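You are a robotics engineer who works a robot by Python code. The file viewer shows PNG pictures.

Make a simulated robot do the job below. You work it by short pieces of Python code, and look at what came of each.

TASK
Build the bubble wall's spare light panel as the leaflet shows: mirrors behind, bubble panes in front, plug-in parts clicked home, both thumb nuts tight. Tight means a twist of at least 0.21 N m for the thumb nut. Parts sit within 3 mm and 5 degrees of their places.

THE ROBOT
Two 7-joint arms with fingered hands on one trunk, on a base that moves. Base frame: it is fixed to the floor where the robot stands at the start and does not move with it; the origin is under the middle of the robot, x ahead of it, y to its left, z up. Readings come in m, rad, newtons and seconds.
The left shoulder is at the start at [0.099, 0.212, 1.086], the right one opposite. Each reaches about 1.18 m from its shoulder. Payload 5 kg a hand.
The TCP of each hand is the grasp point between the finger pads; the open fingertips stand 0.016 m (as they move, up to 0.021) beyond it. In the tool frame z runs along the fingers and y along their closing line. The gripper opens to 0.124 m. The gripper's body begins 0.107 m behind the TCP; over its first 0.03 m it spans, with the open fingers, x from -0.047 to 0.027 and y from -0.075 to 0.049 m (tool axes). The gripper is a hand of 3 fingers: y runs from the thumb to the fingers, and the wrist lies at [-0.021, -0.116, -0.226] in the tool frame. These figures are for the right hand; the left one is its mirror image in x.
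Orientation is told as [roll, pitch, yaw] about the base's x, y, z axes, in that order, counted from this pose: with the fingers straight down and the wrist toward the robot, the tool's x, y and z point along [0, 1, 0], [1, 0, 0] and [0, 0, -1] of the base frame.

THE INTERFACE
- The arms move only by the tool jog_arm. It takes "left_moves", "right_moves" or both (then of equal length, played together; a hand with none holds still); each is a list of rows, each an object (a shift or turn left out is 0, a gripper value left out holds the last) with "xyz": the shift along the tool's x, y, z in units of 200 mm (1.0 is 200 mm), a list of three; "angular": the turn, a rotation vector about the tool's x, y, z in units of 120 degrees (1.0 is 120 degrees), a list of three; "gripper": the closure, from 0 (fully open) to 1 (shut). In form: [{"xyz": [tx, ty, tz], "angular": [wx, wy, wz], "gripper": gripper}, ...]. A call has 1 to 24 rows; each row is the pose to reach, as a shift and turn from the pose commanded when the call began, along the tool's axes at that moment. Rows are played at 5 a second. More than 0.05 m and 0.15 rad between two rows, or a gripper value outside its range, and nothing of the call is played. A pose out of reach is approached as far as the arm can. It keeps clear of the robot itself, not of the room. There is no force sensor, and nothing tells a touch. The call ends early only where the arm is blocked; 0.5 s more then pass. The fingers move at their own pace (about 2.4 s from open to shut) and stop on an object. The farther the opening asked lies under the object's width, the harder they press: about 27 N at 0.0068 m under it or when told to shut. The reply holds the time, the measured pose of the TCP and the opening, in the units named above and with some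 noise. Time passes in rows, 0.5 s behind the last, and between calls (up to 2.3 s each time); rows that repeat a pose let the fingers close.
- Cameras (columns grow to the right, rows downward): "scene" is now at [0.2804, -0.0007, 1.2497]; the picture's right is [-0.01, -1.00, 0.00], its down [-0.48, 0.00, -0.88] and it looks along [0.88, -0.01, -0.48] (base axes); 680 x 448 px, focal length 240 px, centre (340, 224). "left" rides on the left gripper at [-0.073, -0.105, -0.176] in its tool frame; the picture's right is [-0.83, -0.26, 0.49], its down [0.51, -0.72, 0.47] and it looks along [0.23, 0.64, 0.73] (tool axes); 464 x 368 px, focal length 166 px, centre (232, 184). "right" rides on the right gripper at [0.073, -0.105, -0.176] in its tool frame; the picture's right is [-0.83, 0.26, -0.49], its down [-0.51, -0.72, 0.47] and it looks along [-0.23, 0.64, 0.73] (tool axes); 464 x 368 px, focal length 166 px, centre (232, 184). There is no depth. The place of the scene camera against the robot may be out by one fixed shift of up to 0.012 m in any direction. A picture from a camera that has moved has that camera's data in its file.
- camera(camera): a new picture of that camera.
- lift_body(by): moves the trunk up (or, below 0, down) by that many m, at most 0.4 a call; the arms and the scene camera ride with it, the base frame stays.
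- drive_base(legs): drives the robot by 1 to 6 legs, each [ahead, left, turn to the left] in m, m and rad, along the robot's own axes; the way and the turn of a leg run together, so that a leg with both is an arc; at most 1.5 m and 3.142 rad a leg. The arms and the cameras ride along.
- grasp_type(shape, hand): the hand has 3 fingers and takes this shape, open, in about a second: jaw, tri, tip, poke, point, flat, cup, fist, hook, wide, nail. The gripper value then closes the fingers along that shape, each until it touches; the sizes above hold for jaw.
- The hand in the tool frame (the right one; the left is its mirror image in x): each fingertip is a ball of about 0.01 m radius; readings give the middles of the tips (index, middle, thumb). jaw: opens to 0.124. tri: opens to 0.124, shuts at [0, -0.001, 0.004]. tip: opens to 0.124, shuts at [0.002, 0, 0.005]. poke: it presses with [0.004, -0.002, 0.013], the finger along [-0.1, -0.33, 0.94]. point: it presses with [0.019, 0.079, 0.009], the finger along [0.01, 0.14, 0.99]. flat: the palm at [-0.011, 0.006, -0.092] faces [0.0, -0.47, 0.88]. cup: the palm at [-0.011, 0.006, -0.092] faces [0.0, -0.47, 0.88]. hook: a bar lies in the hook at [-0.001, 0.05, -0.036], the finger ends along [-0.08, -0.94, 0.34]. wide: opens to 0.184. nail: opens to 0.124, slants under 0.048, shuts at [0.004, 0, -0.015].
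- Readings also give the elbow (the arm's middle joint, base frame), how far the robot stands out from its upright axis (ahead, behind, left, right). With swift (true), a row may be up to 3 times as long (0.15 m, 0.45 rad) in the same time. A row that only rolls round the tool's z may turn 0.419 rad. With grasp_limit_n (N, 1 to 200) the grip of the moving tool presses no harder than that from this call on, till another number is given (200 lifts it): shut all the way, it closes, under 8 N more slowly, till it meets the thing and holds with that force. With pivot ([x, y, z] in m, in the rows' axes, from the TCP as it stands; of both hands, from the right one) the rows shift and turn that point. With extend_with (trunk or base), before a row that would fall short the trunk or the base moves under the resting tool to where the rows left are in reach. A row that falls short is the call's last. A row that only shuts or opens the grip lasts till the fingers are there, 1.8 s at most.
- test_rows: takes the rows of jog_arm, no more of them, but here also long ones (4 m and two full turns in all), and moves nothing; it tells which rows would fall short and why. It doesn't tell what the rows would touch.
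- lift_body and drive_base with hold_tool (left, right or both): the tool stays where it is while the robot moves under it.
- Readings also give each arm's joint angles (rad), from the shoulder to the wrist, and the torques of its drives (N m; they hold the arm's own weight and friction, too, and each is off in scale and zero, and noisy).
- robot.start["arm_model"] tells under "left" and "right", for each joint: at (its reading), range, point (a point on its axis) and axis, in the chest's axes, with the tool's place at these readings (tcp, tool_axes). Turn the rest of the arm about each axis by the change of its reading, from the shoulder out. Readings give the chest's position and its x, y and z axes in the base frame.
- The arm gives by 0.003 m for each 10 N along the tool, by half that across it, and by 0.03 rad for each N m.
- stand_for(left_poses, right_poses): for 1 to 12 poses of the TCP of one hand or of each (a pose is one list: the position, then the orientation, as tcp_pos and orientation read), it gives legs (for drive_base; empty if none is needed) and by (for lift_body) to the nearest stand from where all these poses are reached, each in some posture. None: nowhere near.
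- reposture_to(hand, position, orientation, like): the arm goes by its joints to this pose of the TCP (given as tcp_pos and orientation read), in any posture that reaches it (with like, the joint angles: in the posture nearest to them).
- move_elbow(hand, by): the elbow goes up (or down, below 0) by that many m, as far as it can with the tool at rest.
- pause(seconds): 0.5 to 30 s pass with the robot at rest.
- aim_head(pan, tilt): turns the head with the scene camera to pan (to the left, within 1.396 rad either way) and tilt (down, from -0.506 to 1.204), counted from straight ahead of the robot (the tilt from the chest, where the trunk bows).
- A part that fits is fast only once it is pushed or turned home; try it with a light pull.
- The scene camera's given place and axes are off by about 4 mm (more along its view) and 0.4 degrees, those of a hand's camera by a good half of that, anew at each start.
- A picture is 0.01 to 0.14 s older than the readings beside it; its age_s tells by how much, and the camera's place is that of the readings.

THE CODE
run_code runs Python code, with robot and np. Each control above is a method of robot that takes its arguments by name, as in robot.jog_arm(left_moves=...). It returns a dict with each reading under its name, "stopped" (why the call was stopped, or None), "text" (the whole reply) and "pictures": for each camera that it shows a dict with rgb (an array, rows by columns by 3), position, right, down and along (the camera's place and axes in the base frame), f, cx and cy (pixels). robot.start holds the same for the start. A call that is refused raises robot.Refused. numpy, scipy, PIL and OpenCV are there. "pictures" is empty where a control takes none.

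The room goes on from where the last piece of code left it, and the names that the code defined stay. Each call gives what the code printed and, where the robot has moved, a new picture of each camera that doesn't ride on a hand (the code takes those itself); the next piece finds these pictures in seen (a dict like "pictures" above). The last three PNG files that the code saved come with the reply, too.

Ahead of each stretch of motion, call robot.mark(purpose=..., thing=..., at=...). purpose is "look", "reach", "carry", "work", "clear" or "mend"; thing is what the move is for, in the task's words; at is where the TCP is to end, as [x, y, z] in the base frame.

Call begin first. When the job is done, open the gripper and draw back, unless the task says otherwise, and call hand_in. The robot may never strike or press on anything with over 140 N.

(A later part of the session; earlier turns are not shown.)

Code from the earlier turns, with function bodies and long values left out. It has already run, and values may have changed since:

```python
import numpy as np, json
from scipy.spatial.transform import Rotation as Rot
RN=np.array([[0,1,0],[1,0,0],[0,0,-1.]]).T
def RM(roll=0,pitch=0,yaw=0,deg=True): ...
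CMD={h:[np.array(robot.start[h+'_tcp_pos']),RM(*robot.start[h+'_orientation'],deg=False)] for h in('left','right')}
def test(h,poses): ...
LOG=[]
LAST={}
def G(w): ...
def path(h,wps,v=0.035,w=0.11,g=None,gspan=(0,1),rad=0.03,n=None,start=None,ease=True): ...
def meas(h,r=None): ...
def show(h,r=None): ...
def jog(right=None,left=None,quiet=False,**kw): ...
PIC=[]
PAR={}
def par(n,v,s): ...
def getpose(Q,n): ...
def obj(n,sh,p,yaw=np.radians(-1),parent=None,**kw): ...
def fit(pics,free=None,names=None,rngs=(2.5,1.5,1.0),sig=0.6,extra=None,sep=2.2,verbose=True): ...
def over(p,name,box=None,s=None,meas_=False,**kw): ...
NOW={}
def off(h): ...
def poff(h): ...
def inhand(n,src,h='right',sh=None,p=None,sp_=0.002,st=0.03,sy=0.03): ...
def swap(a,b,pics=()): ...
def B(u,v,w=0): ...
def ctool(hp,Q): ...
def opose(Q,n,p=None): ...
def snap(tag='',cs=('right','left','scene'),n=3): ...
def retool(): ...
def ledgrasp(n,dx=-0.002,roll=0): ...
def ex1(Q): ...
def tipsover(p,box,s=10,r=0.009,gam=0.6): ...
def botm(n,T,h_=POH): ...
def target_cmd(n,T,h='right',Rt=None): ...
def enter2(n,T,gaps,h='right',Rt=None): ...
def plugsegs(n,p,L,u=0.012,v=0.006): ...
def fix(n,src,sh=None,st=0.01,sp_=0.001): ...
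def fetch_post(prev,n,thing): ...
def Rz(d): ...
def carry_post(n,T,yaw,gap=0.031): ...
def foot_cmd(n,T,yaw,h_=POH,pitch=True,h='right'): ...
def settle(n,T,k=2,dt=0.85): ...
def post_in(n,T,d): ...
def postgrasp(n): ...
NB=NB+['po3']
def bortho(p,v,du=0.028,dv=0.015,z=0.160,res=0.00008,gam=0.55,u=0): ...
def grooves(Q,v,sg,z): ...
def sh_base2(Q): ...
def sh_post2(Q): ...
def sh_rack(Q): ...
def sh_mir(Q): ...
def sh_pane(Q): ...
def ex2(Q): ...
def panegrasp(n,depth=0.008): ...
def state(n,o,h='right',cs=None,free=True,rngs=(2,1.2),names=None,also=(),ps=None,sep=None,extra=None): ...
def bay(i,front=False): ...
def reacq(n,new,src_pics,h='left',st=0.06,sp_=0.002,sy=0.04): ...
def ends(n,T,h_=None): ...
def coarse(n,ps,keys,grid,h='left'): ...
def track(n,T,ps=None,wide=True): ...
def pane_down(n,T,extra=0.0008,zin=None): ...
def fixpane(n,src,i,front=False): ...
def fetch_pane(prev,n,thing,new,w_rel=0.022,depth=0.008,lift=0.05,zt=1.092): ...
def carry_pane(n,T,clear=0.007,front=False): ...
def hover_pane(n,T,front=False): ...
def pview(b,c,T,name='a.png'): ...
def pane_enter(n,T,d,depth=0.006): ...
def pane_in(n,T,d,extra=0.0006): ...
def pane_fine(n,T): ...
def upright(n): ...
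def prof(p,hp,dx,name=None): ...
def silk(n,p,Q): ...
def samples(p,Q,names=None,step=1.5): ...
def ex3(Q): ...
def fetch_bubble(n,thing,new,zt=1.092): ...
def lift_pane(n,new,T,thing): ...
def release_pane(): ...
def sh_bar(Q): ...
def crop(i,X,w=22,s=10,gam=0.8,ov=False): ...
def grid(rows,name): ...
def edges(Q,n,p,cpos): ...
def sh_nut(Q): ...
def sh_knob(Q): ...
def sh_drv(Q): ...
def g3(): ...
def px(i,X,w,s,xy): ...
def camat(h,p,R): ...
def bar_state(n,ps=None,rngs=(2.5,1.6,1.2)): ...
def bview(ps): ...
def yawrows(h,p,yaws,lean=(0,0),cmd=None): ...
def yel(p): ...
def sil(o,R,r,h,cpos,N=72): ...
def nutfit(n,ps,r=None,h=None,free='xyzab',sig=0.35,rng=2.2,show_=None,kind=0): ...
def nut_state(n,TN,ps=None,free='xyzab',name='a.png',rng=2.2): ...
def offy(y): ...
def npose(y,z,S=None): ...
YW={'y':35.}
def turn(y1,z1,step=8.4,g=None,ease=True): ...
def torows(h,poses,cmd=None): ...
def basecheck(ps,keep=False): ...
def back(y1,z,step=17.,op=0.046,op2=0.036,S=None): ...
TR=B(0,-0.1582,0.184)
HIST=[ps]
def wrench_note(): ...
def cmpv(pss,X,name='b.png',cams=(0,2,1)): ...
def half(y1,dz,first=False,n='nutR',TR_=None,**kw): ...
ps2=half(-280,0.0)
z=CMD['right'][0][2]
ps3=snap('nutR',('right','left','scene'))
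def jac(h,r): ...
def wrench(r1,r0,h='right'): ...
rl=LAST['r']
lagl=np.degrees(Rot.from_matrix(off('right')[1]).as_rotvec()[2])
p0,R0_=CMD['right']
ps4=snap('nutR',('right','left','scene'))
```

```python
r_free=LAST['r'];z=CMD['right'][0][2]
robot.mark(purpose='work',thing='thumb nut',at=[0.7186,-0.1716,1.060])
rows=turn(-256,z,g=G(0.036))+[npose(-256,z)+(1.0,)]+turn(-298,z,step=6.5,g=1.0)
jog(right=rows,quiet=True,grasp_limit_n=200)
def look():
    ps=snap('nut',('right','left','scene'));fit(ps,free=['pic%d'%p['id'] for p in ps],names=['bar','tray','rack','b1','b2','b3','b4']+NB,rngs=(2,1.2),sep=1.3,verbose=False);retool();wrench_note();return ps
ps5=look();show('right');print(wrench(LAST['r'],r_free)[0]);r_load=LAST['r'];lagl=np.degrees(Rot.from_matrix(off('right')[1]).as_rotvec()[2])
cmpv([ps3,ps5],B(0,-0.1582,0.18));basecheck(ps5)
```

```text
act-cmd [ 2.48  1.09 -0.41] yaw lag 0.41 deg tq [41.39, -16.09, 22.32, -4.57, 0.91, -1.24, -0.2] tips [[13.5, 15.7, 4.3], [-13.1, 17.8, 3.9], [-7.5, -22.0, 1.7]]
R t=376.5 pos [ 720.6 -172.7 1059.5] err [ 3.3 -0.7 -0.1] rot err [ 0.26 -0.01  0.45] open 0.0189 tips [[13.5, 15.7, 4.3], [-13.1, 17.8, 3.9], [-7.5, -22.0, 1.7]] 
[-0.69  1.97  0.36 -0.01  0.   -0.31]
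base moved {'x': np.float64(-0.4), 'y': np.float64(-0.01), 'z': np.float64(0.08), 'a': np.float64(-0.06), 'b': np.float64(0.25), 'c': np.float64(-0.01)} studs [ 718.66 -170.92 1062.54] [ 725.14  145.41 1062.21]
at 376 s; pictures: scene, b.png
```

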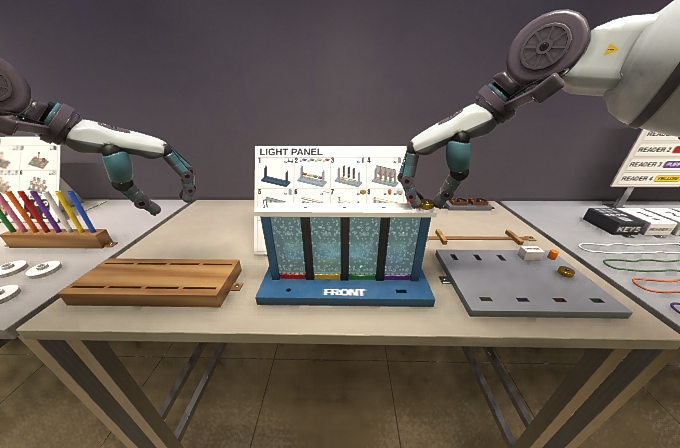

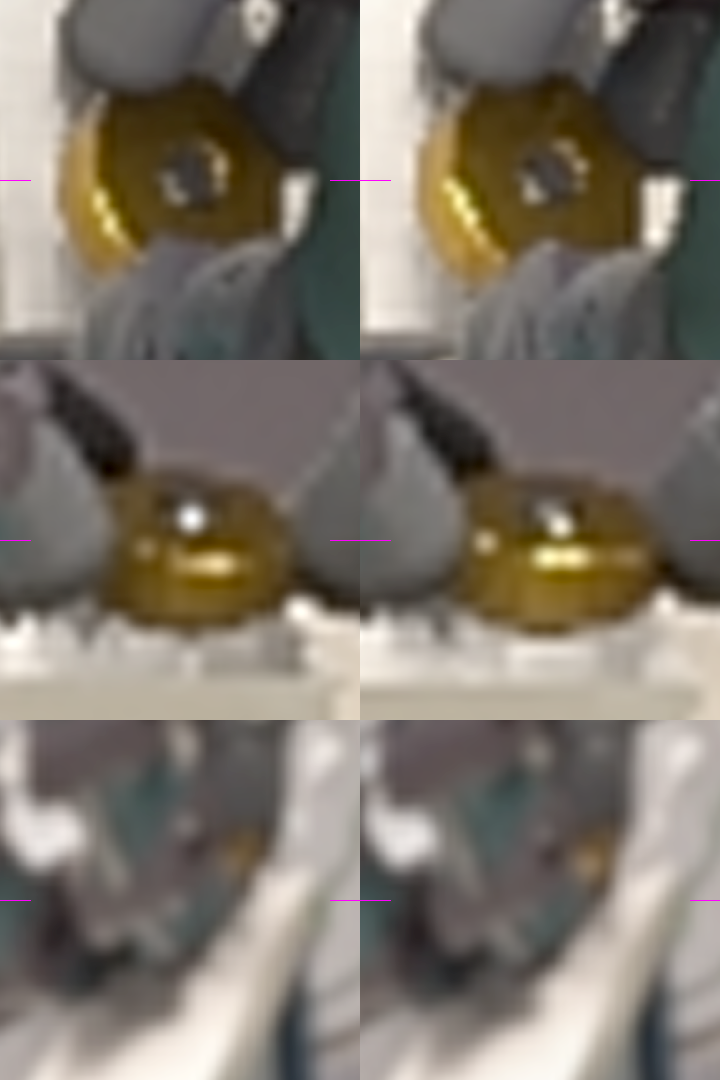

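```python
def withyaw(pr,y0,y1,span=(0,1),g=None):
    n=len(pr);t=(np.arange(1,n+1)/n-span[0])/(span[1]-span[0]);t=np.clip(t,0,1);s=np.where(t<0.15,t**2/(2*0.15*0.85),np.where(t>0.85,1-(1-t)**2/(2*0.15*0.85),(t-0.075)/0.85))
    return [(p[0],RM(0,0,y0+(y1-y0)*k),p[2]) for p,k in zip(pr,s)]
p0,R0_=CMD['right'];NBp=getpose(PAR,'nutB0')[0].copy();NBp[2]=0.883
gp=NBp+[0,0,0.0009]-[0.001,0,0.0005]
up=[(p0,R0_,G(0.036)),(p0+[0,0,0.012],R0_,G(0.044))]
pr=path('right',[(p0+[0,0,0.042],R0_,0.02),((0.72,-0.30,1.10),R0_,0.05),(np.r_[gp[:2],1.0],R0_,0.06),(gp+[0,0,0.022],R0_)],n=22,start=up[-1],g=(G(0.046),G(0.046)))
pr=up+withyaw(pr,-298,-80,(0.03,0.88))
print(test('right',pr));print([(np.round(p[0]*1000).tolist(),round(np.degrees(np.arctan2(p[1][1,1],p[1][0,1])))) for p in pr])
```

```text
right hand would fall short: row 13, 14, 15, 16 (row 13: joint 1, 6 at its end (1 is at the shoulder); short by 0.005 m and 0.052 rad; another posture of the arm reaches the last pose; with extend_with the robot looks for a place from which the rows are in reach)
right fingertips at the last pose, as now bent (base frame): [[0.74, -0.541, 0.901], [0.714, -0.546, 0.901], [0.714, -0.507, 0.903]]
[([717.0, -172.0, 1060.0], 62), ([717.0, -172.0, 1072.0], 62), ([717.0, -172.0, 1084.0], 62), ([718.0, -184.0, 1100.0], 66), ([718.0, -207.0, 1101.0], 75), ([719.0, -230.0, 1101.0], 89), ([719.0, -253.0, 1101.0], 102), ([719.0, -277.0, 1099.0], 116), ([720.0, -300.0, 1095.0], 130), ([720.0, -322.0, 1089.0], 143), ([721.0, -344.0, 1081.0], 157), ([721.0, -365.0, 1071.0], 171), ([721.0, -387.0, 1062.0], -175), ([721.0, -408.0, 1052.0], -162), ([722.0, -429.0, 1043.0], -148), ([722.0, -451.0, 1034.0], -134), ([722.0, -472.0, 1024.0], -121), ([723.0, -492.0, 1013.0], -107), ([723.0, -509.0, 997.0], -94), ([723.0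, -521.0, 977.0], -85), ([723.0, -527.0, 954.0], -80), ([723.0, -528.0, 931.0], -80), ([723.0, -528.0, 914.0], -80), ([723.0, -528.0, 905.0], -80)]
at 376 s; pictures: scene
```

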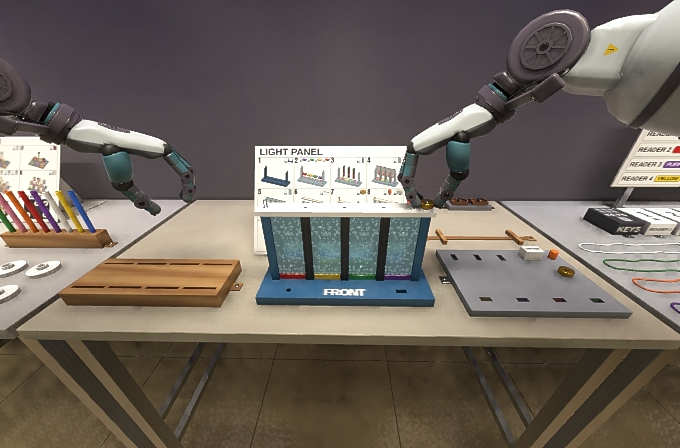

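```python
def mk(span,zmid,ymid=-0.40):
    pr=path('right',[(p0+[0,0,0.040],R0_,0.02),((0.715,-0.27,1.095),R0_,0.04),((0.715,ymid,zmid),R0_,0.05),(np.r_[gp[:2],0.95],R0_,0.03),(gp+[0,0,0.022],R0_)],n=22,start=up[-1],g=(G(0.046),G(0.046)))
    return up+withyaw(pr,-298,-80,span)
for span,zm,ym in(((0.0,0.75),0.99,-0.38),((0.0,0.65),0.98,-0.37),((0.05,0.9),0.97,-0.37)):
    pr=mk(span,zm,ym);print(span,zm,test('right',pr).split('\n')[0])
```

```text
(0.0, 0.75) 0.99 every row is in reach
(0.0, 0.65) 0.98 every row is in reach
(0.05, 0.9) 0.97 every row is in reach
at 376 s; pictures: scene
```

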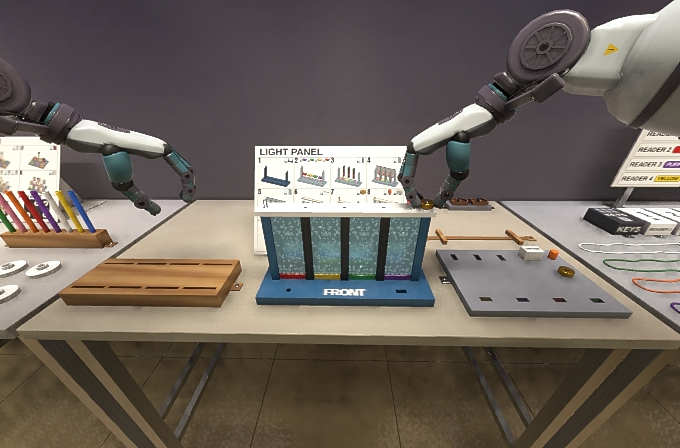

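```python
robot.mark(purpose='clear',thing='thumb nut',at=(p0+[0,0,0.04]).tolist())
jog(right=[(p0,R0_,G(0.036))],quiet=True);look();print(wrench(r_load,LAST['r'])[0],'spring-back %.2f deg'%(lagl-np.degrees(Rot.from_matrix(off('right')[1]).as_rotvec()[2])))
pr=mk((0.03,0.82),0.98,-0.38)[1:];t=test('right',pr);print(t);assert t.startswith('every')
robot.mark(purpose='reach',thing='thumb nut',at=(NBp+[0,0,0.001]).tolist())
jog(right=pr+[pr[-1]],swift=True);YW['y']=-80
a,c=snap('nutB pre',('right','scene'))
fit([a,c],free=['pic%d'%p['id'] for p in (a,c)],names=['tray','drv0','knob0','bar']+NB,rngs=(2.5,1.5,1.2),sep=1.2);retool();poff('right')
grid([[over(a,None,(180,170,290,280),7),over(c,None,(520,235,600,305),8)]],'a.png')
```

```text
act-cmd [ 2.26  2.17 -0.08] yaw lag 0.17 deg tq [40.58, -14.03, 21.31, -5.81, 0.4, -0.74, -0.51] tips [[12.0, 27.1, 5.2], [-13.6, 27.6, 5.0], [-0.6, -28.4, 2.3]]
[-0.5   3.15  0.54 -0.01 -0.01 -0.23] spring-back 0.24 deg
every row is in reach
right fingertips at the last pose, as now bent (base frame): [[0.741, -0.552, 0.9], [0.716, -0.557, 0.9], [0.719, -0.499, 0.902]]
R t=383.4 pos [ 724.  -528.6  904.8] err [ 1.  -1.  -0.6] rot err [ 0.21  0.15 -0.04] open 0.0468 tips [[12.1, 32.7, 5.4], [-11.9, 33.6, 5.3], [-0.4, -34.0, 3.5]] 
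[('r367', 595, 0.34), ('s368', 1615, 0.22)]
right actual [ 721.76 -526.71  905.3 ] eul [ -0.1    0.26 -80.02] act-cmd [-1.22  0.86 -0.1 ] [ 0.24  0.15 -0.02]
at 383 s; pictures: scene, a.png
```

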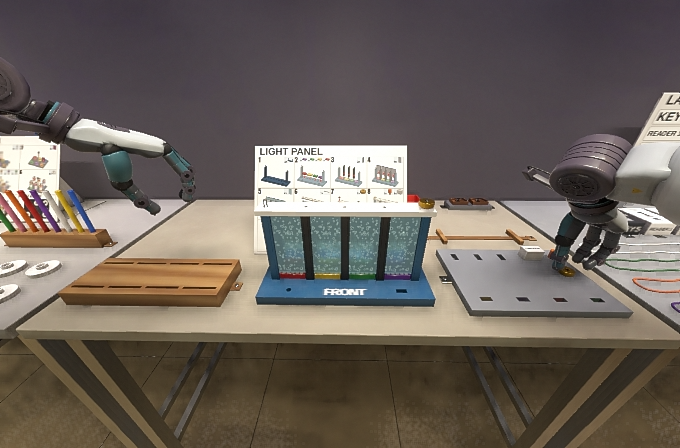

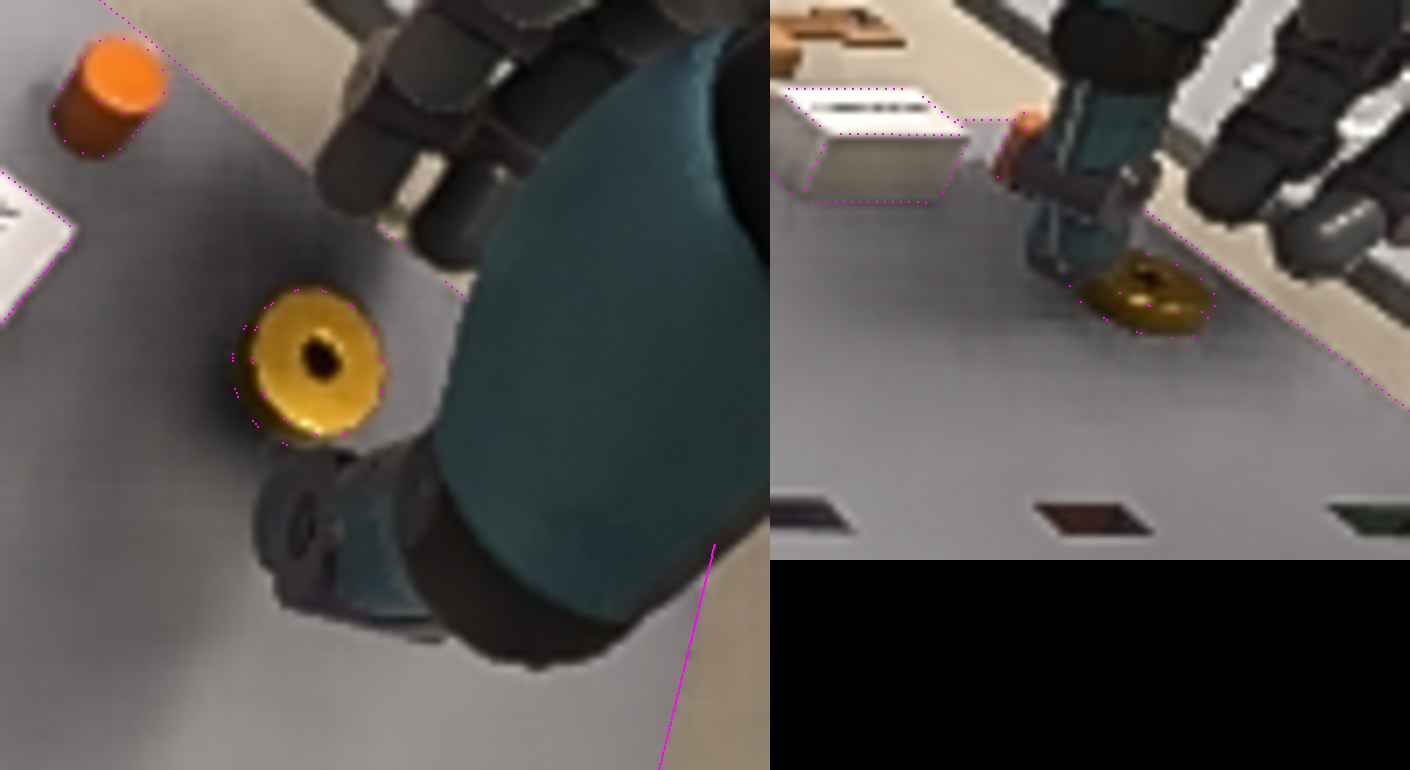

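```python
print(list(robot.camera(camera='right').keys()))
par('nutB0.z',0.883,0.0004)
state('nutB0',NBp,'right',names=['nutB0','tray','drv0','knob0','bar']+NB,ps=[a,c],sep=1.2,rngs=(2,1.2))
NBp=getpose(PAR,'nutB0')[0].copy();NBp[2]=0.883
p0,R0_=CMD['right'];tin=np.array([0.0003,-0.0004])
q=p0+(NBp+[0,0,0.0008]-(R0_@RN.T)@np.r_[tin,0]-NOW['tool']['right'][0])
jog(right=[(q+[0,0,0.012],R0_,G(0.041)),(q+[0,0,0.004],R0_,G(0.037)),(q,R0_,G(0.034)),(q,R0_,1.0)],grasp_limit_n=15)
a,c=snap('nutB held',('right','scene'))
inhand('nH2','nutB0',h='right',st=0.03,sy=1e-5,sp_=0.0015);swap('nutB0','nH2',[a,c])
state('nH2',NBp,'right',names=['nH2','tray','drv0','knob0','bar']+NB,ps=[a,c],sep=1.2,rngs=(2,1.2))
grid([[over(a,None,(200,180,270,250),10),over(c,None,(530,240,600,295),10)]],'a.png')
```

```text
['stopped', 'text', 'taken', 'pictures']
[('r367', 614, 0.33), ('s368', 1630, 0.22)]
part-place [-0.48  0.15  0.01] turn [0.   0.   0.16]
nutB0 x=723.51(0.41) y=-527.41(0.48) z=883.01(0.35)
right actual [ 721.78 -526.7   905.27] eul [ -0.1    0.26 -80.02] act-cmd [-1.21  0.87 -0.13] [ 0.24  0.14 -0.02]
R t=385.4 pos [ 725.6 -525.9  882.8] err [ 0.5  2.  -1.1] rot err [ 0.22  0.1  -0.04] open 0.0273 tips [[12.4, 21.5, 4.1], [-13.3, 21.7, 3.9], [1.1, -20.2, 3.4]] 
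[('r369', 760, 0.36), ('s370', 1608, 0.23)]
part-place [ 0.08 -0.53 -0.03] turn [ 0.   -0.15  0.14]
nH2 x=1.75(0.72) y=-0.73(0.41) z=-1.36(0.73) a=-0.22(1.48) b=-0.25(1.52)
right actual [ 723.99 -526.09  884.34] eul [ -0.06   0.24 -80.06] act-cmd [-1.07  1.82  0.41] [ 0.23  0.1  -0.06]
at 385 s; pictures: scene, a.png
```

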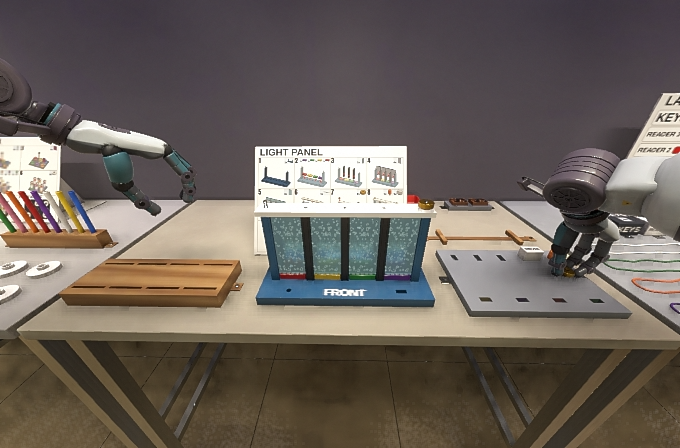

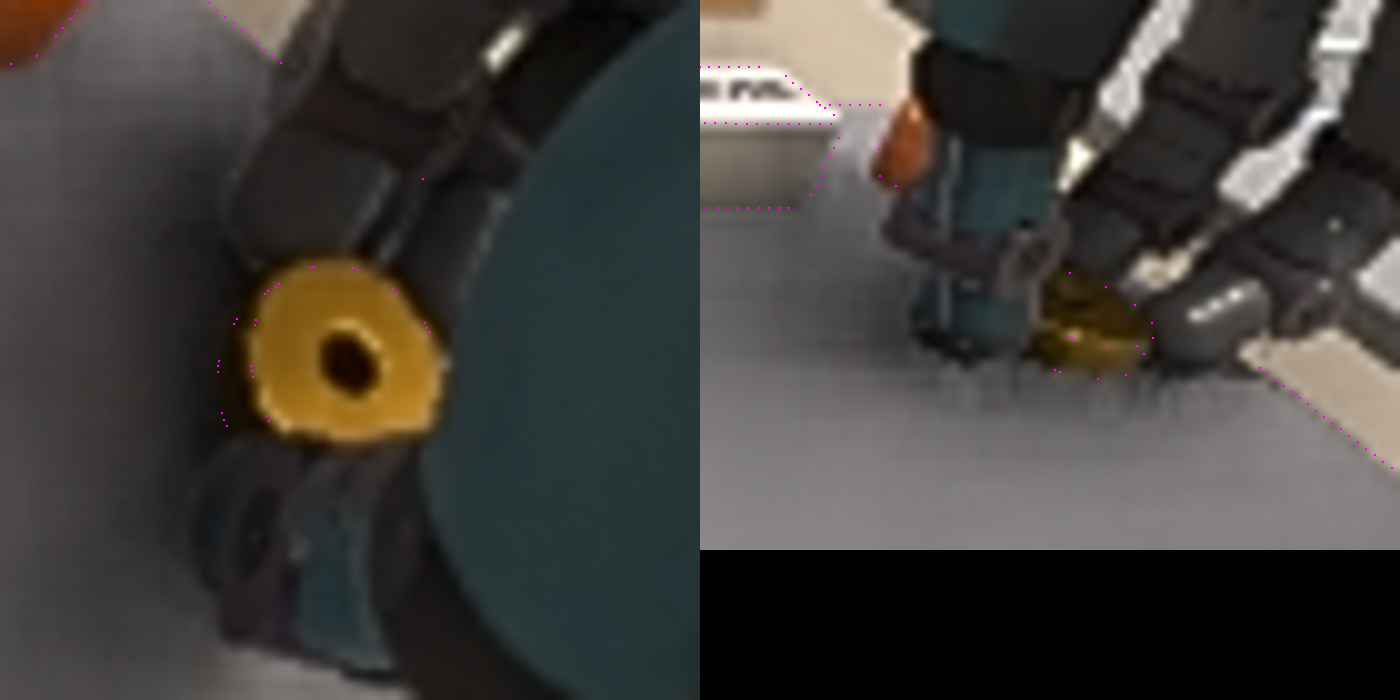

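```python
TN=B(0,0.1584,0.187+0.014);Y0=50.
Ry=RM(0,0,Y0);t_=np.array([0.0008,-0.0004,-0.0016]);tp=TN+[0,0,0.005]-(Ry@RN.T)@t_-[0.0026,0.0012,0.0003]
robot.mark(purpose='carry',thing='thumb nut',at=(TN-[0,0,0.012]).tolist())
p0,R0_=CMD['right']
first=[(p0+[0,0,0.004],R0_,None)]
pr=path('right',[(p0+[0,0,0.05],R0_,0.03),((0.715,-0.30,1.105),R0_,0.06),((tp[0],tp[1]-0.006,1.102),R0_,0.014),(tp,R0_)],n=22,start=first[-1])
pr=first+withyaw(pr,-80,Y0,(0.05,0.95));t=test('right',pr);print(t);assert t.startswith('every')
print(max(np.linalg.norm(pr[i+1][0]-pr[i][0]) for i in range(len(pr)-1)))
jog(right=pr+[pr[-1]]);YW['y']=Y0
ps=snap('nH3',('right','left','scene'));reacq('nH2','nH3',ps,h='right',st=0.03,sp_=0.001,sy=1e-5)
d,ps=nut_state('nH3',TN,ps)
```

```text
every row is in reach
right fingertips at the last pose, as now bent (base frame): [[0.727, 0.168, 1.079], [0.747, 0.153, 1.079], [0.709, 0.129, 1.08]]
0.03783250626936411
R t=390.7 pos [ 721.7  145.3 1082.2] err [ 0.4  1.4 -0.4] rot err [ 0.08 -0.44  0.08] open 0.0233 tips [[12.3, 19.7, 5.6], [-12.1, 21.0, 4.2], [1.1, -20.2, 3.4]] 
[('r371', 1184, 0.35), ('l372', 1294, 0.35), ('s373', 1978, 0.22)]
nutfit [('r', 28), ('l', 24), ('s', 34)] bias [-0.02 -0.12  0.01]
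nH3 x=1.93(0.36) y=-1.42(0.34) z=-2.66(0.30) a=-1.63(1.40) b=-1.77(1.26)
nut top - place [-0.17  1.42  3.01] collar foot [-0.03  2.06  3.03] tilt [-0.6  -2.58]
right actual [ 722.22  146.3  1081.94] eul [-0.22 -0.43 50.06] act-cmd [ 0.94  2.41 -0.65] [ 0.18 -0.45  0.06]
at 391 s; pictures: scene, a.png
```

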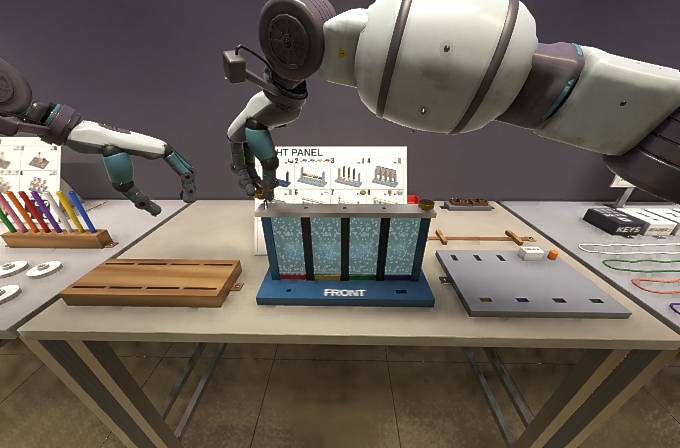

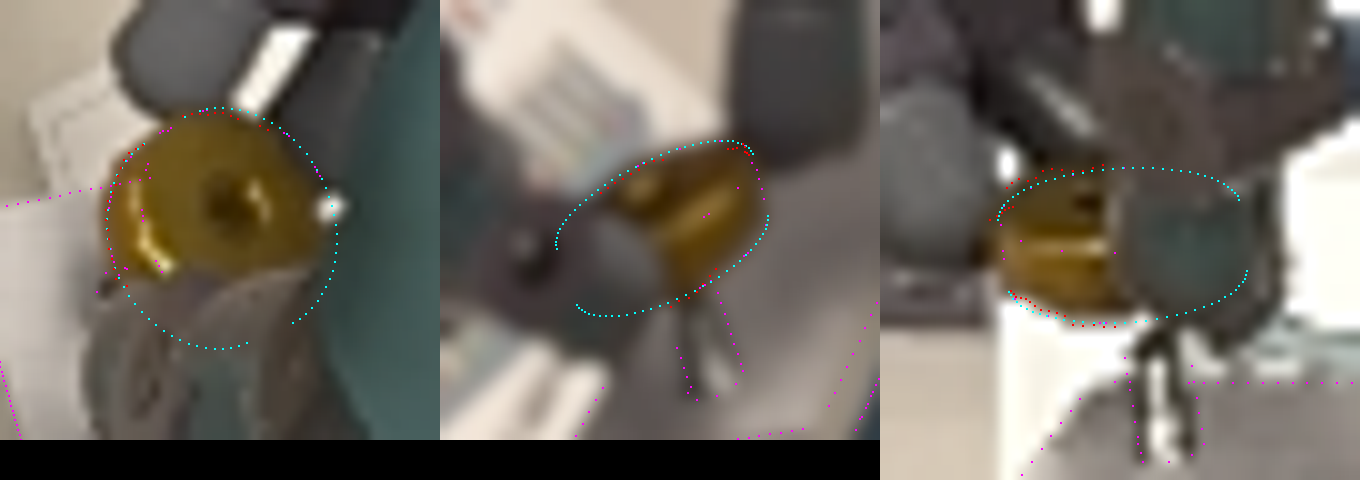

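```python
byid={p['id']:p for p in PIC}
for r_,h_ in((0.0149,0.0094),(0.0144,0.009),(0.0140,0.009),(0.0140,0.0100)):
    print('r',r_,h_);par('nutR.x',0,0.001);par('nutR.y',-0.1584,0.001);par('nutR.z',0.184,0.002)
    nutfit('nutR',[ps[2],ps[1],byid[370]],r=r_,h=h_,free='xyz')
    nutfit('nH3',ps,r=r_,h=h_);w,R=opose(PAR,'nH3',NOW);print('   held',np.round((w-TN)*1000,2))
```

```text
r 0.0149 0.0094
nutfit [('s', 49), ('l', 17), ('s', 52)] bias [-0.1  -0.09 -0.1 ]
nutR x=-0.68(0.75) y=-158.77(0.51) z=184.44(0.35) a=0.05(0.55) b=0.11(0.55)
nutfit [('r', 32), ('l', 25), ('s', 33)] bias [-0.03 -0.12 -0.  ]
nH3 x=1.88(0.35) y=-1.43(0.34) z=-2.75(0.30) a=-1.52(1.41) b=-1.82(1.25)
   held [-0.16  1.38  2.92]
r 0.0144 0.009
nutfit [('s', 53), ('l', 19), ('s', 59)] bias [-0.01 -0.07 -0.06]
nutR x=-0.38(0.74) y=-158.07(0.48) z=184.25(0.35) a=0.05(0.55) b=0.11(0.55)
nutfit [('r', 47), ('l', 28), ('s', 32)] bias [-0.1  -0.08  0.02]
nH3 x=1.59(0.33) y=-0.57(0.33) z=-2.84(0.30) a=-0.89(1.42) b=-1.15(1.23)
   held [-1.    1.71  2.82]
r 0.014 0.009
nutfit [('s', 54), ('l', 21), ('s', 61)] bias [ 0.03 -0.07 -0.01]
nutR x=-0.37(0.73) y=-157.82(0.44) z=184.29(0.34) a=0.05(0.55) b=0.11(0.55)
nutfit [('r', 49), ('l', 30), ('s', 32)] bias [-0.07 -0.07  0.03]
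nH3 x=1.57(0.32) y=-0.14(0.32) z=-2.64(0.29) a=-1.00(1.42) b=-0.89(1.25)
   held [-1.35  1.97  3.03]
r 0.014 0.01
nutfit [('s', 55), ('l', 20), ('s', 61)] bias [-0.07 -0.12 -0.13]
nutR x=-0.61(0.74) y=-157.78(0.45) z=184.91(0.35) a=0.05(0.55) b=0.11(0.55)
nutfit [('r', 47), ('l', 28), ('s', 34)] bias [-0.09 -0.09  0.02]
nH3 x=1.57(0.31) y=-0.40(0.33) z=-2.28(0.28) a=-0.83(1.41) b=-1.69(1.26)
   held [-1.15  1.81  3.39]
at 391 s; pictures: none, as the robot has not moved
```

```python
PAR['nt.r']=0.0143;PAR['nt.h']=0.0091
p0,R0_=CMD['right'];q=p0+[0.0009,-0.0014,0]
jog(right=[(q+[0,0,-0.001],R0_,None),(q+[0,0,-0.0019],R0_,None)])
d,ps=nut_state('nH3',TN)
```

```text
R t=391.3 pos [ 723.4  143.2 1081.8] err [1.2 0.7 1.1] rot err [ 0.09 -0.07 -0.04] open 0.0235 tips [[12.3, 19.7, 5.6], [-12.1, 21.0, 4.2], [1.1, -20.2, 3.4]] 
[('r374', 1169, 0.4), ('l375', 1285, 0.34), ('s376', 1976, 0.22)]
nutfit [('r', 52), ('l', 18), ('s', 35)] bias [-0.1  -0.06  0.05]
nH3 x=1.36(0.36) y=-0.25(0.32) z=-2.74(0.33) a=-0.22(1.40) b=-1.71(1.25)
nut top - place [ 0.09 -1.63  1.87] collar foot [-0.06 -1.21  1.88] tilt [ 0.6  -1.72]
right actual [ 723.68  142.93 1080.9 ] eul [-0.07 -0.39 49.86] act-cmd [1.5  0.44 0.2 ] [ 0.26 -0.3  -0.14]
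at 391 s; pictures: scene, a.png
```

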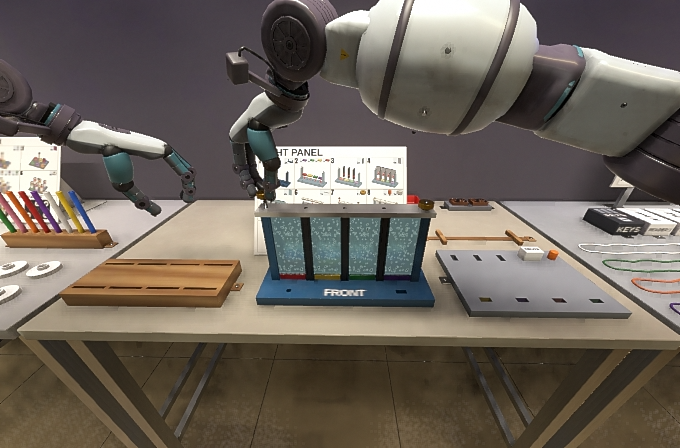

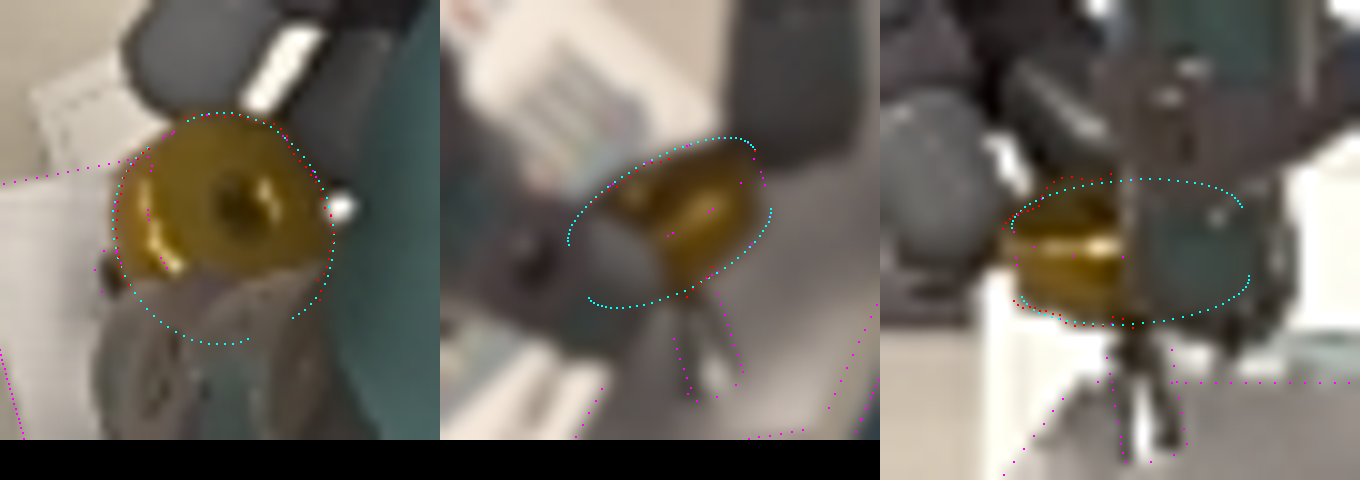

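```python
p0,R0_=CMD['right'];l0=off('right')[0][2];q=p0+[0.0,0.0008,0]
jog(right=[(q+[0,0,z],R0_,None) for z in(-0.0008,-0.002,-0.0035,-0.005)])
d,ps=nut_state('nH3',TN);print('lag change',(off('right')[0][2]-l0)*1000,LAST['r']['right_joint torques'],LOG[-2][0]['right_joint torques'])
```

```text
R t=392.4 pos [ 723.1  143.3 1075.6] err [ 0.9  0.  -0.1] rot err [ 0.26 -0.14 -0.15] open 0.0235 tips [[12.3, 19.7, 5.6], [-12.1, 21.0, 4.2], [1.1, -20.2, 3.4]] 
[('r377', 1153, 0.41), ('l378', 1268, 0.34), ('s379', 1982, 0.23)]
nutfit [('r', 50), ('l', 17), ('s', 34)] bias [-0.1  -0.09  0.02]
nH3 x=1.70(0.37) y=-0.41(0.33) z=-2.96(0.35) a=-0.01(1.39) b=-1.64(1.37)
nut top - place [ 0.52  0.49 -2.57] collar foot [ 0.33  0.85 -2.56] tilt [ 0.76 -1.5 ]
right actual [ 723.81  144.88 1076.68] eul [-0.06 -0.33 49.84] act-cmd [1.63 1.58 0.98] [ 0.22 -0.26 -0.16]
lag change 0.7809900721653662 [51.87, -2.36, 23.15, -3.2, -0.43, -1.04, -0.52] [52.25, -1.44, 22.95, -3.73, -0.45, -1.02, -0.53]
at 392 s; pictures: scene, a.png
```

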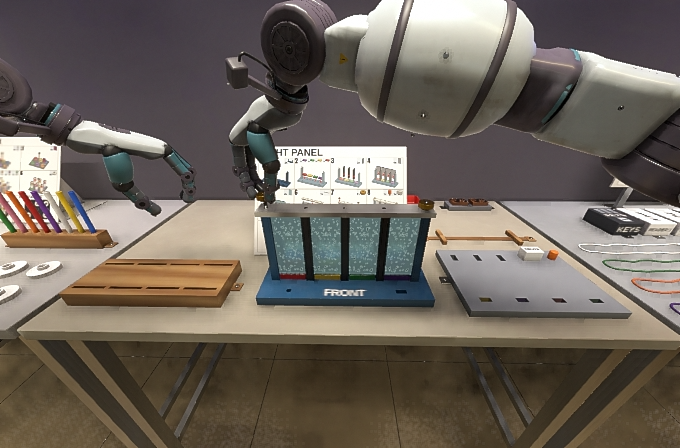

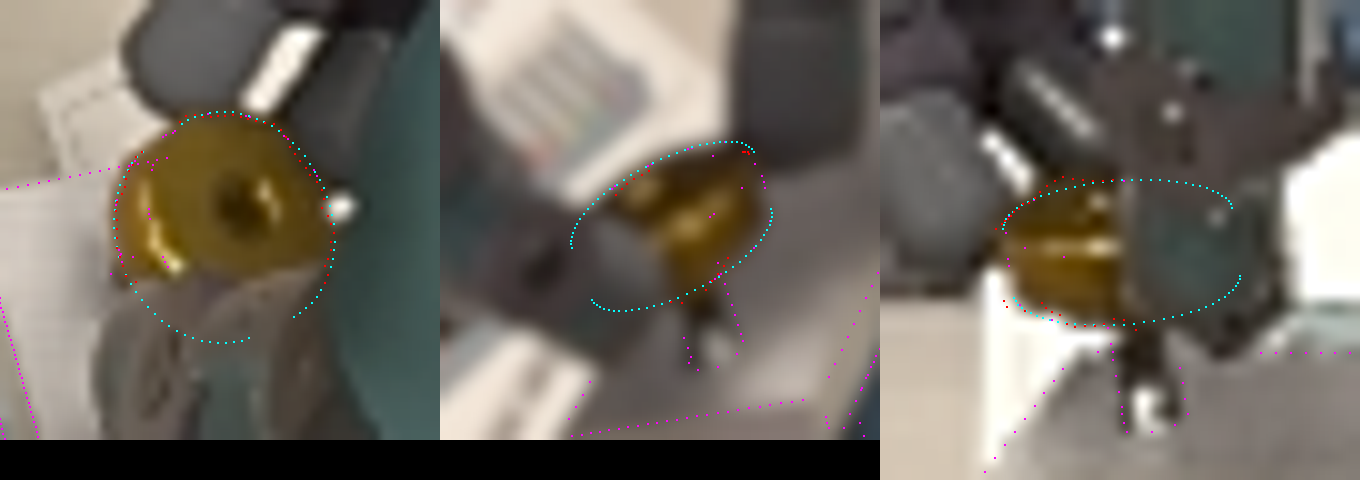

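```python
p0,R0_=CMD['right'];q=p0+[0.0,-0.0001,0]
jog(right=[(q+[0,0,z],R0_,None) for z in(-0.003,-0.006,-0.009,-0.011,-0.012)])
d,ps=nut_state('nH3',TN);print(LAST['r']['right_joint torques'],LOG[-2][0]['right_joint torques'])
for ys in([50,55,60],list(range(50,-296,-15))):
    print(robot.test_rows(right_moves=yawrows('right',CMD['right'][0],ys))['text'].split('\n')[0])
```

```text
R t=393.8 pos [ 723.6  143.  1065.7] err [ 1.4 -0.2  2. ] rot err [ 0.1  -0.24 -0.04] open 0.0235 tips [[11.3, 19.8, 5.5], [-12.1, 21.0, 4.2], [1.0, -20.9, 3.5]] 
[('r380', 1243, 0.37), ('l381', 1255, 0.33), ('s382', 1966, 0.23)]
nutfit [('r', 47), ('l', 7), ('s', 39)] bias [-0.03 -0.03 -0.07]
nH3 x=0.51(0.42) y=-0.13(0.36) z=-1.51(0.43) a=0.95(1.42) b=-1.16(1.47)
nut top - place [ -0.27  -0.68 -12.87] collar foot [ -0.57  -0.57 -12.87] tilt [ 1.2  -0.47]
right actual [ 723.98  144.46 1064.93] eul [-0.1  -0.29 49.88] act-cmd [1.8  1.27 1.24] [ 0.16 -0.27 -0.12]
[50.56, -3.42, 21.52, -3.87, -0.46, -1.11, -0.49] [51.87, -2.36, 23.15, -3.2, -0.43, -1.04, -0.52]
every row is in reach
every row is in reach
at 394 s; pictures: scene, a.png
```

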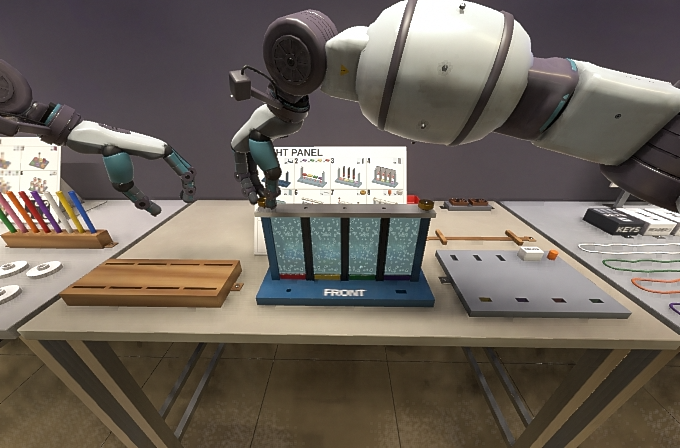

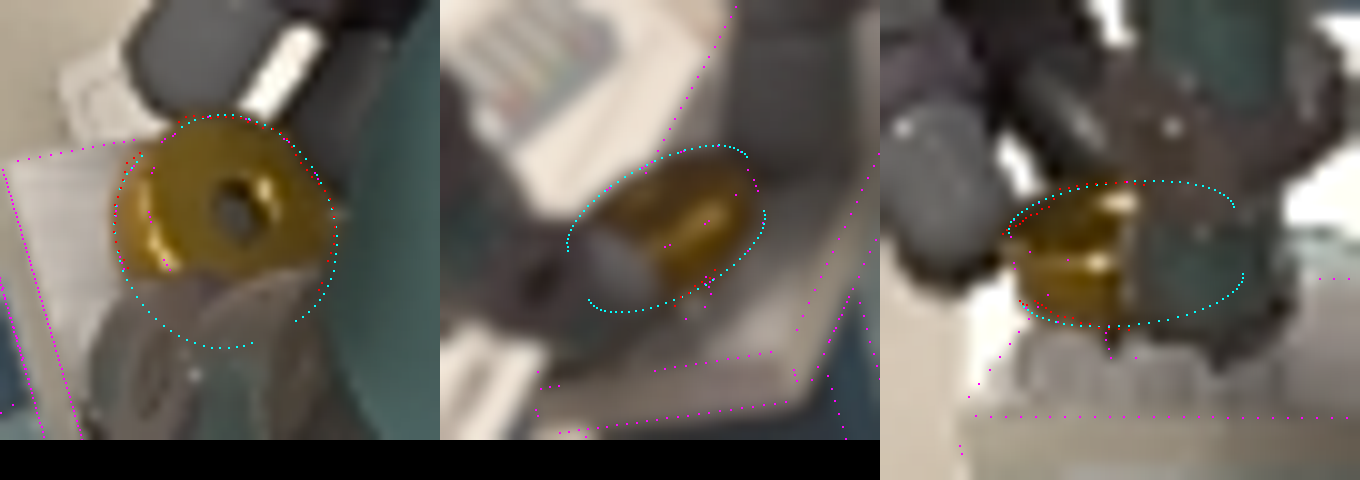

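```python
S_=np.array([0.7247,0.1453]);tin=np.array([0.0006,-0.0003]);OFFY={50:(1.7,1.3),0:(1.3,0.8),-45:(0.8,0.3),-165:(1.0,0.0),-285:(0.8,1.0)}
robot.mark(purpose='work',thing='thumb nut',at=[0.7247,0.1453,1.060])
REC=[]
def half(y1,dz,first=False,step=8.4,**kw):
    z=CMD['right'][0][2]
    rows=([npose(YW['y'],z)+(1.0,)] if first else [])+turn(y1,z+dz,step=step)
    jog(right=rows,quiet=True,**kw);ps=snap('nutL',('right','left','scene'))
    fit(ps,free=['pic%d'%p['id'] for p in ps],names=['bar','tray','rack','b1','b2','b3','b4']+NB,rngs=(2,1.2),sep=1.3,verbose=False);retool()
    e=np.degrees(Rot.from_matrix(meas('right')[1]@CMD['right'][1].T).as_rotvec()[2]);REC.append((y1,LAST['r'],np.degrees(Rot.from_matrix(off('right')[1]).as_rotvec()[2]),e,ps))
    print('yaw',y1,'t',LAST['r']['time'],'z %.2f'%(NOW['tool']['right'][0][2]*1000),'open',LAST['r']['right_opening'],'reading yaw err %.2f'%e);wrench_note();return ps
z=CMD['right'][0][2]
jog(right=[npose(50,z-0.001)+(None,)]+turn(-120,z-0.0018),quiet=True)
d,ps=nut_state('nH3',TN);wrench_note();REC.append((-120,LAST['r'],np.degrees(Rot.from_matrix(off('right')[1]).as_rotvec()[2]),0,ps))
```

```text
[('r383', 1251, 0.54), ('l384', 1243, 0.34), ('s385', 1951, 0.23)]
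nutfit [('r', 51), ('l', 33), ('s', 33)] bias [ 0.02 -0.11 -0.05]
nH3 x=1.52(0.36) y=0.95(0.27) z=-2.04(0.26) a=-0.19(1.32) b=0.62(1.36)
nut top - place [ -0.57  -0.47 -13.34] collar foot [ -0.7   -0.4  -13.34] tilt [ 0.54 -0.28]
right actual [ 724.07  146.78 1064.99] eul [   0.04    0.03 -120.38] act-cmd [-0.26  1.23  3.1 ] [ 0.01 -0.05 -0.38]
act-cmd [-0.26  1.23  3.1 ] yaw lag -0.38 deg tq [48.21, 9.55, 7.65, -9.69, 0.21, 0.98, -0.58] tips [[12.5, 19.7, 4.0], [-12.0, 20.8, 4.3], [1.4, -20.7, 3.0]]
at 399 s; pictures: scene, a.png
```

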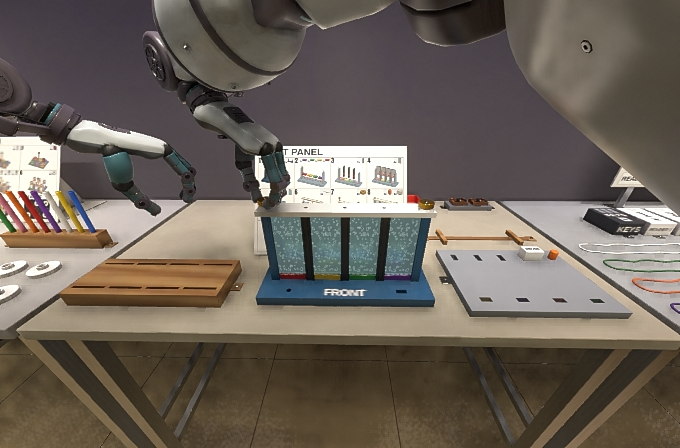

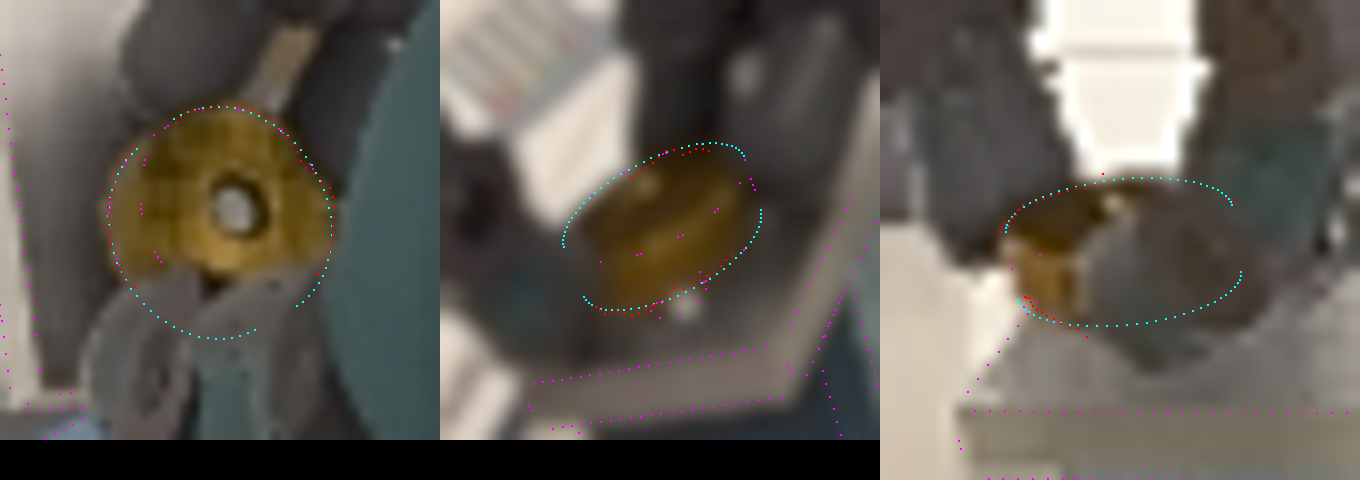

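```python
ps=half(-285,0.0)
obj('nutL',sh_nut,(0,0.1582,0.187),yaw=0,parent='base',sp_=0.001,st=0.01,sy=1e-5,sz=0.003);swap('nH3','nutL')
TL=B(0,0.1582,0.184)
rows=back(50,1.0622,step=18.);print(len(rows));jog(right=rows)
d,ps=nut_state('nutL',TL);wrench_note();HL=[ps]
```

```text
yaw -285 t 403.5 z 1064.29 open 0.0223 reading yaw err -0.11
act-cmd [ 0.59 -0.06  2.39] yaw lag -0.11 deg tq [48.7, -3.26, 19.89, -9.19, 0.67, -1.49, -0.42] tips [[11.6, 18.9, 4.9], [-12.8, 19.7, 4.7], [-0.6, -21.4, 2.9]]
23
R t=409.5 pos [ 723.3  143.7 1063.6] err [ 0.9 -0.   1.4] rot err [ 0.01 -0.08  0.19] open 0.0365 tips [[12.0, 26.5, 4.0], [-13.0, 27.2, 4.3], [0.9, -23.4, 2.6]] 
[('r389', 1265, 0.39), ('l390', 1251, 0.35), ('s391', 1975, 0.22)]
nutfit [('r', 51), ('l', 13), ('s', 39)] bias [-0.07 -0.03 -0.02]
nutL x=-0.37(0.41) y=157.15(0.30) z=187.38(0.37) a=0.10(0.57) b=0.09(0.55)
nut top - place [-0.37 -1.05  3.38] collar foot [-0.39 -1.03  3.38] tilt [ 0.09 -0.1 ]
right actual [ 724.63  144.65 1062.51] eul [-0.12 -0.25 50.24] act-cmd [2.24 0.92 0.31] [ 0.12 -0.25  0.24]
act-cmd [2.24 0.92 0.31] yaw lag 0.24 deg tq [52.1, -2.78, 23.11, -4.2, -0.29, -0.97, -0.47] tips [[12.0, 26.5, 4.0], [-13.0, 27.2, 4.3], [0.9, -23.4, 2.6]]
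at 409 s; pictures: scene, a.png
```

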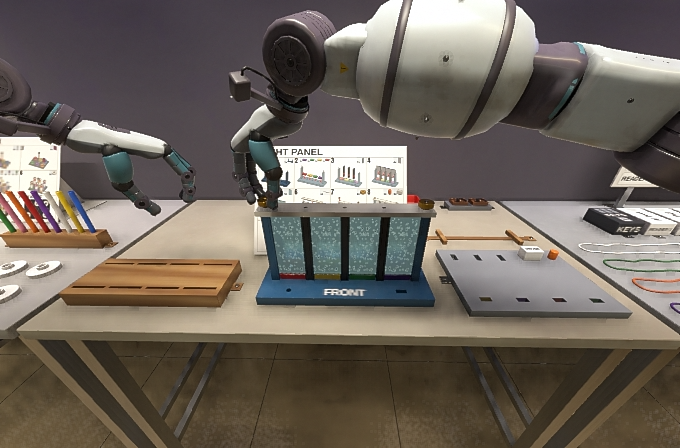

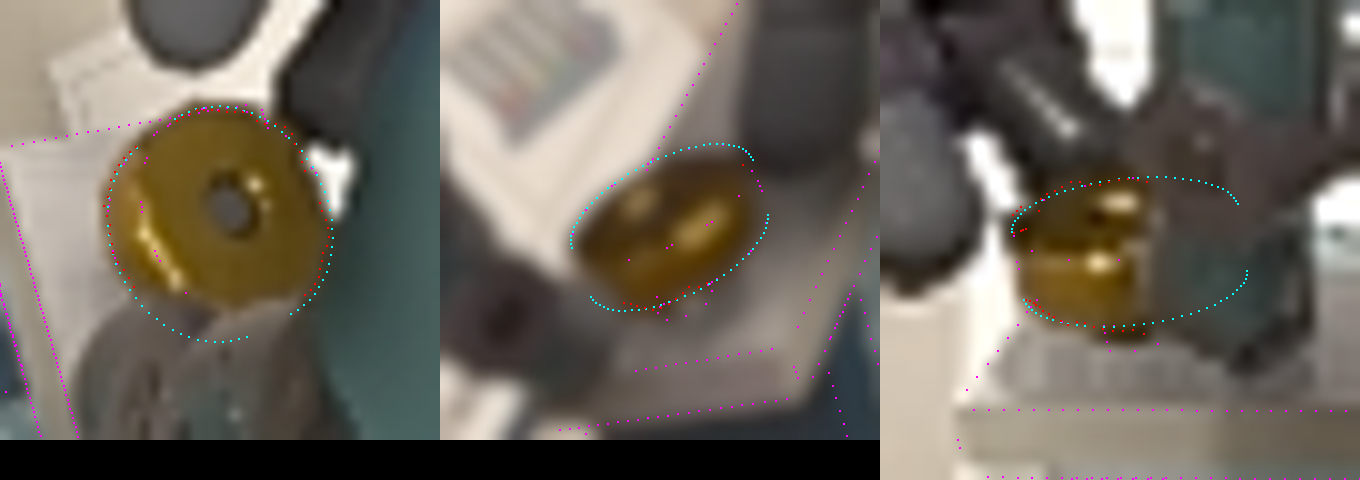

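```python
OFFY[50]=(2.0,1.0);tin=np.array([0.0002,-0.0003])
for zb in (1.0612,1.0604):
    half(-120,-0.0006,first=True);half(-285,-0.0005)
    jog(right=back(50,zb,step=18.),quiet=True)
    d,ps=nut_state('nutL',TL);wrench_note();HL.append(ps)
cmpv(HL,B(0,0.1582,0.18))
```

```text
yaw -120 t 415.6 z 1063.26 open 0.02 reading yaw err 0.02
act-cmd [-0.09 -1.11  1.66] yaw lag -0.21 deg tq [51.85, 7.79, 11.83, -11.26, 0.49, 0.11, -0.61] tips [[11.9, 16.5, 5.4], [-12.8, 18.1, 5.3], [0.0, -23.7, 3.4]]
yaw -285 t 420.2 z 1061.49 open 0.0182 reading yaw err 0.00
act-cmd [1.58 2.62 0.39] yaw lag -0.04 deg tq [49.21, 2.06, 15.62, -11.82, -0.35, -0.99, -0.65] tips [[13.2, 16.1, 5.5], [-12.7, 18.0, 5.2], [-0.8, -23.0, 3.6]]
[('r398', 1242, 0.43), ('l399', 1291, 0.34), ('s400', 1953, 0.22)]
nutfit [('r', 52), ('l', 24), ('s', 41)] bias [-0.17  0.02  0.03]
nutL x=-0.53(0.36) y=157.76(0.30) z=186.71(0.33) a=0.04(0.57) b=0.25(0.55)
nut top - place [-0.53 -0.44  2.71] collar foot [-0.59 -0.43  2.71] tilt [ 0.25 -0.04]
right actual [ 725.76  145.48 1061.55] eul [-0.22 -0.15 50.1 ] act-cmd [3.42 1.14 0.35] [-0.02 -0.27  0.1 ]
act-cmd [3.42 1.14 0.35] yaw lag 0.10 deg tq [51.64, -1.39, 23.03, -3.84, -0.23, -1.01, -0.37] tips [[11.8, 28.9, 5.0], [-11.4, 28.4, 4.5], [-0.3, -27.0, 2.7]]
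yaw -120 t 432.7 z 1061.56 open 0.0198 reading yaw err -0.26
act-cmd [-0.71 -0.28  0.96] yaw lag -0.25 deg tq [52.28, 9.54, 10.98, -12.51, -0.1, -0.02, -0.44] tips [[13.1, 16.7, 5.1], [-11.5, 17.9, 4.5], [1.3, -23.0, 2.3]]
yaw -285 t 437.2 z 1061.63 open 0.0186 reading yaw err -0.23
act-cmd [1.38 0.53 1.53] yaw lag -0.32 deg tq [48.34, -0.86, 16.22, -9.72, 0.34, -0.51, -0.63] tips [[13.1, 16.3, 4.9], [-11.6, 17.2, 5.3], [0.4, -22.9, 3.3]]
[('r407', 1260, 0.24), ('l408', 1279, 0.34), ('s409', 1966, 0.23)]
nutfit [('r', 51), ('l', 21), ('s', 39)] bias [-0.08  0.03  0.04]
nutL x=-0.70(0.35) y=157.82(0.29) z=185.72(0.33) a=0.05(0.56) b=0.03(0.55)
nut top - place [-0.7  -0.38  1.72] collar foot [-0.71 -0.37  1.72] tilt [ 0.03 -0.05]
right actual [ 725.35  146.11 1059.69] eul [-0.23 -0.53 50.12] act-cmd [ 3.01  1.77 -0.71] [ 0.25 -0.52  0.12]
act-cmd [ 3.01  1.77 -0.71] yaw lag 0.12 deg tq [51.18, -1.67, 22.71, -3.84, -0.26, -0.98, -0.44] tips [[12.2, 27.9, 5.3], [-12.1, 27.5, 5.1], [0.1, -28.3, 3.7]]
at 443 s; pictures: scene, a.png, b.png
```

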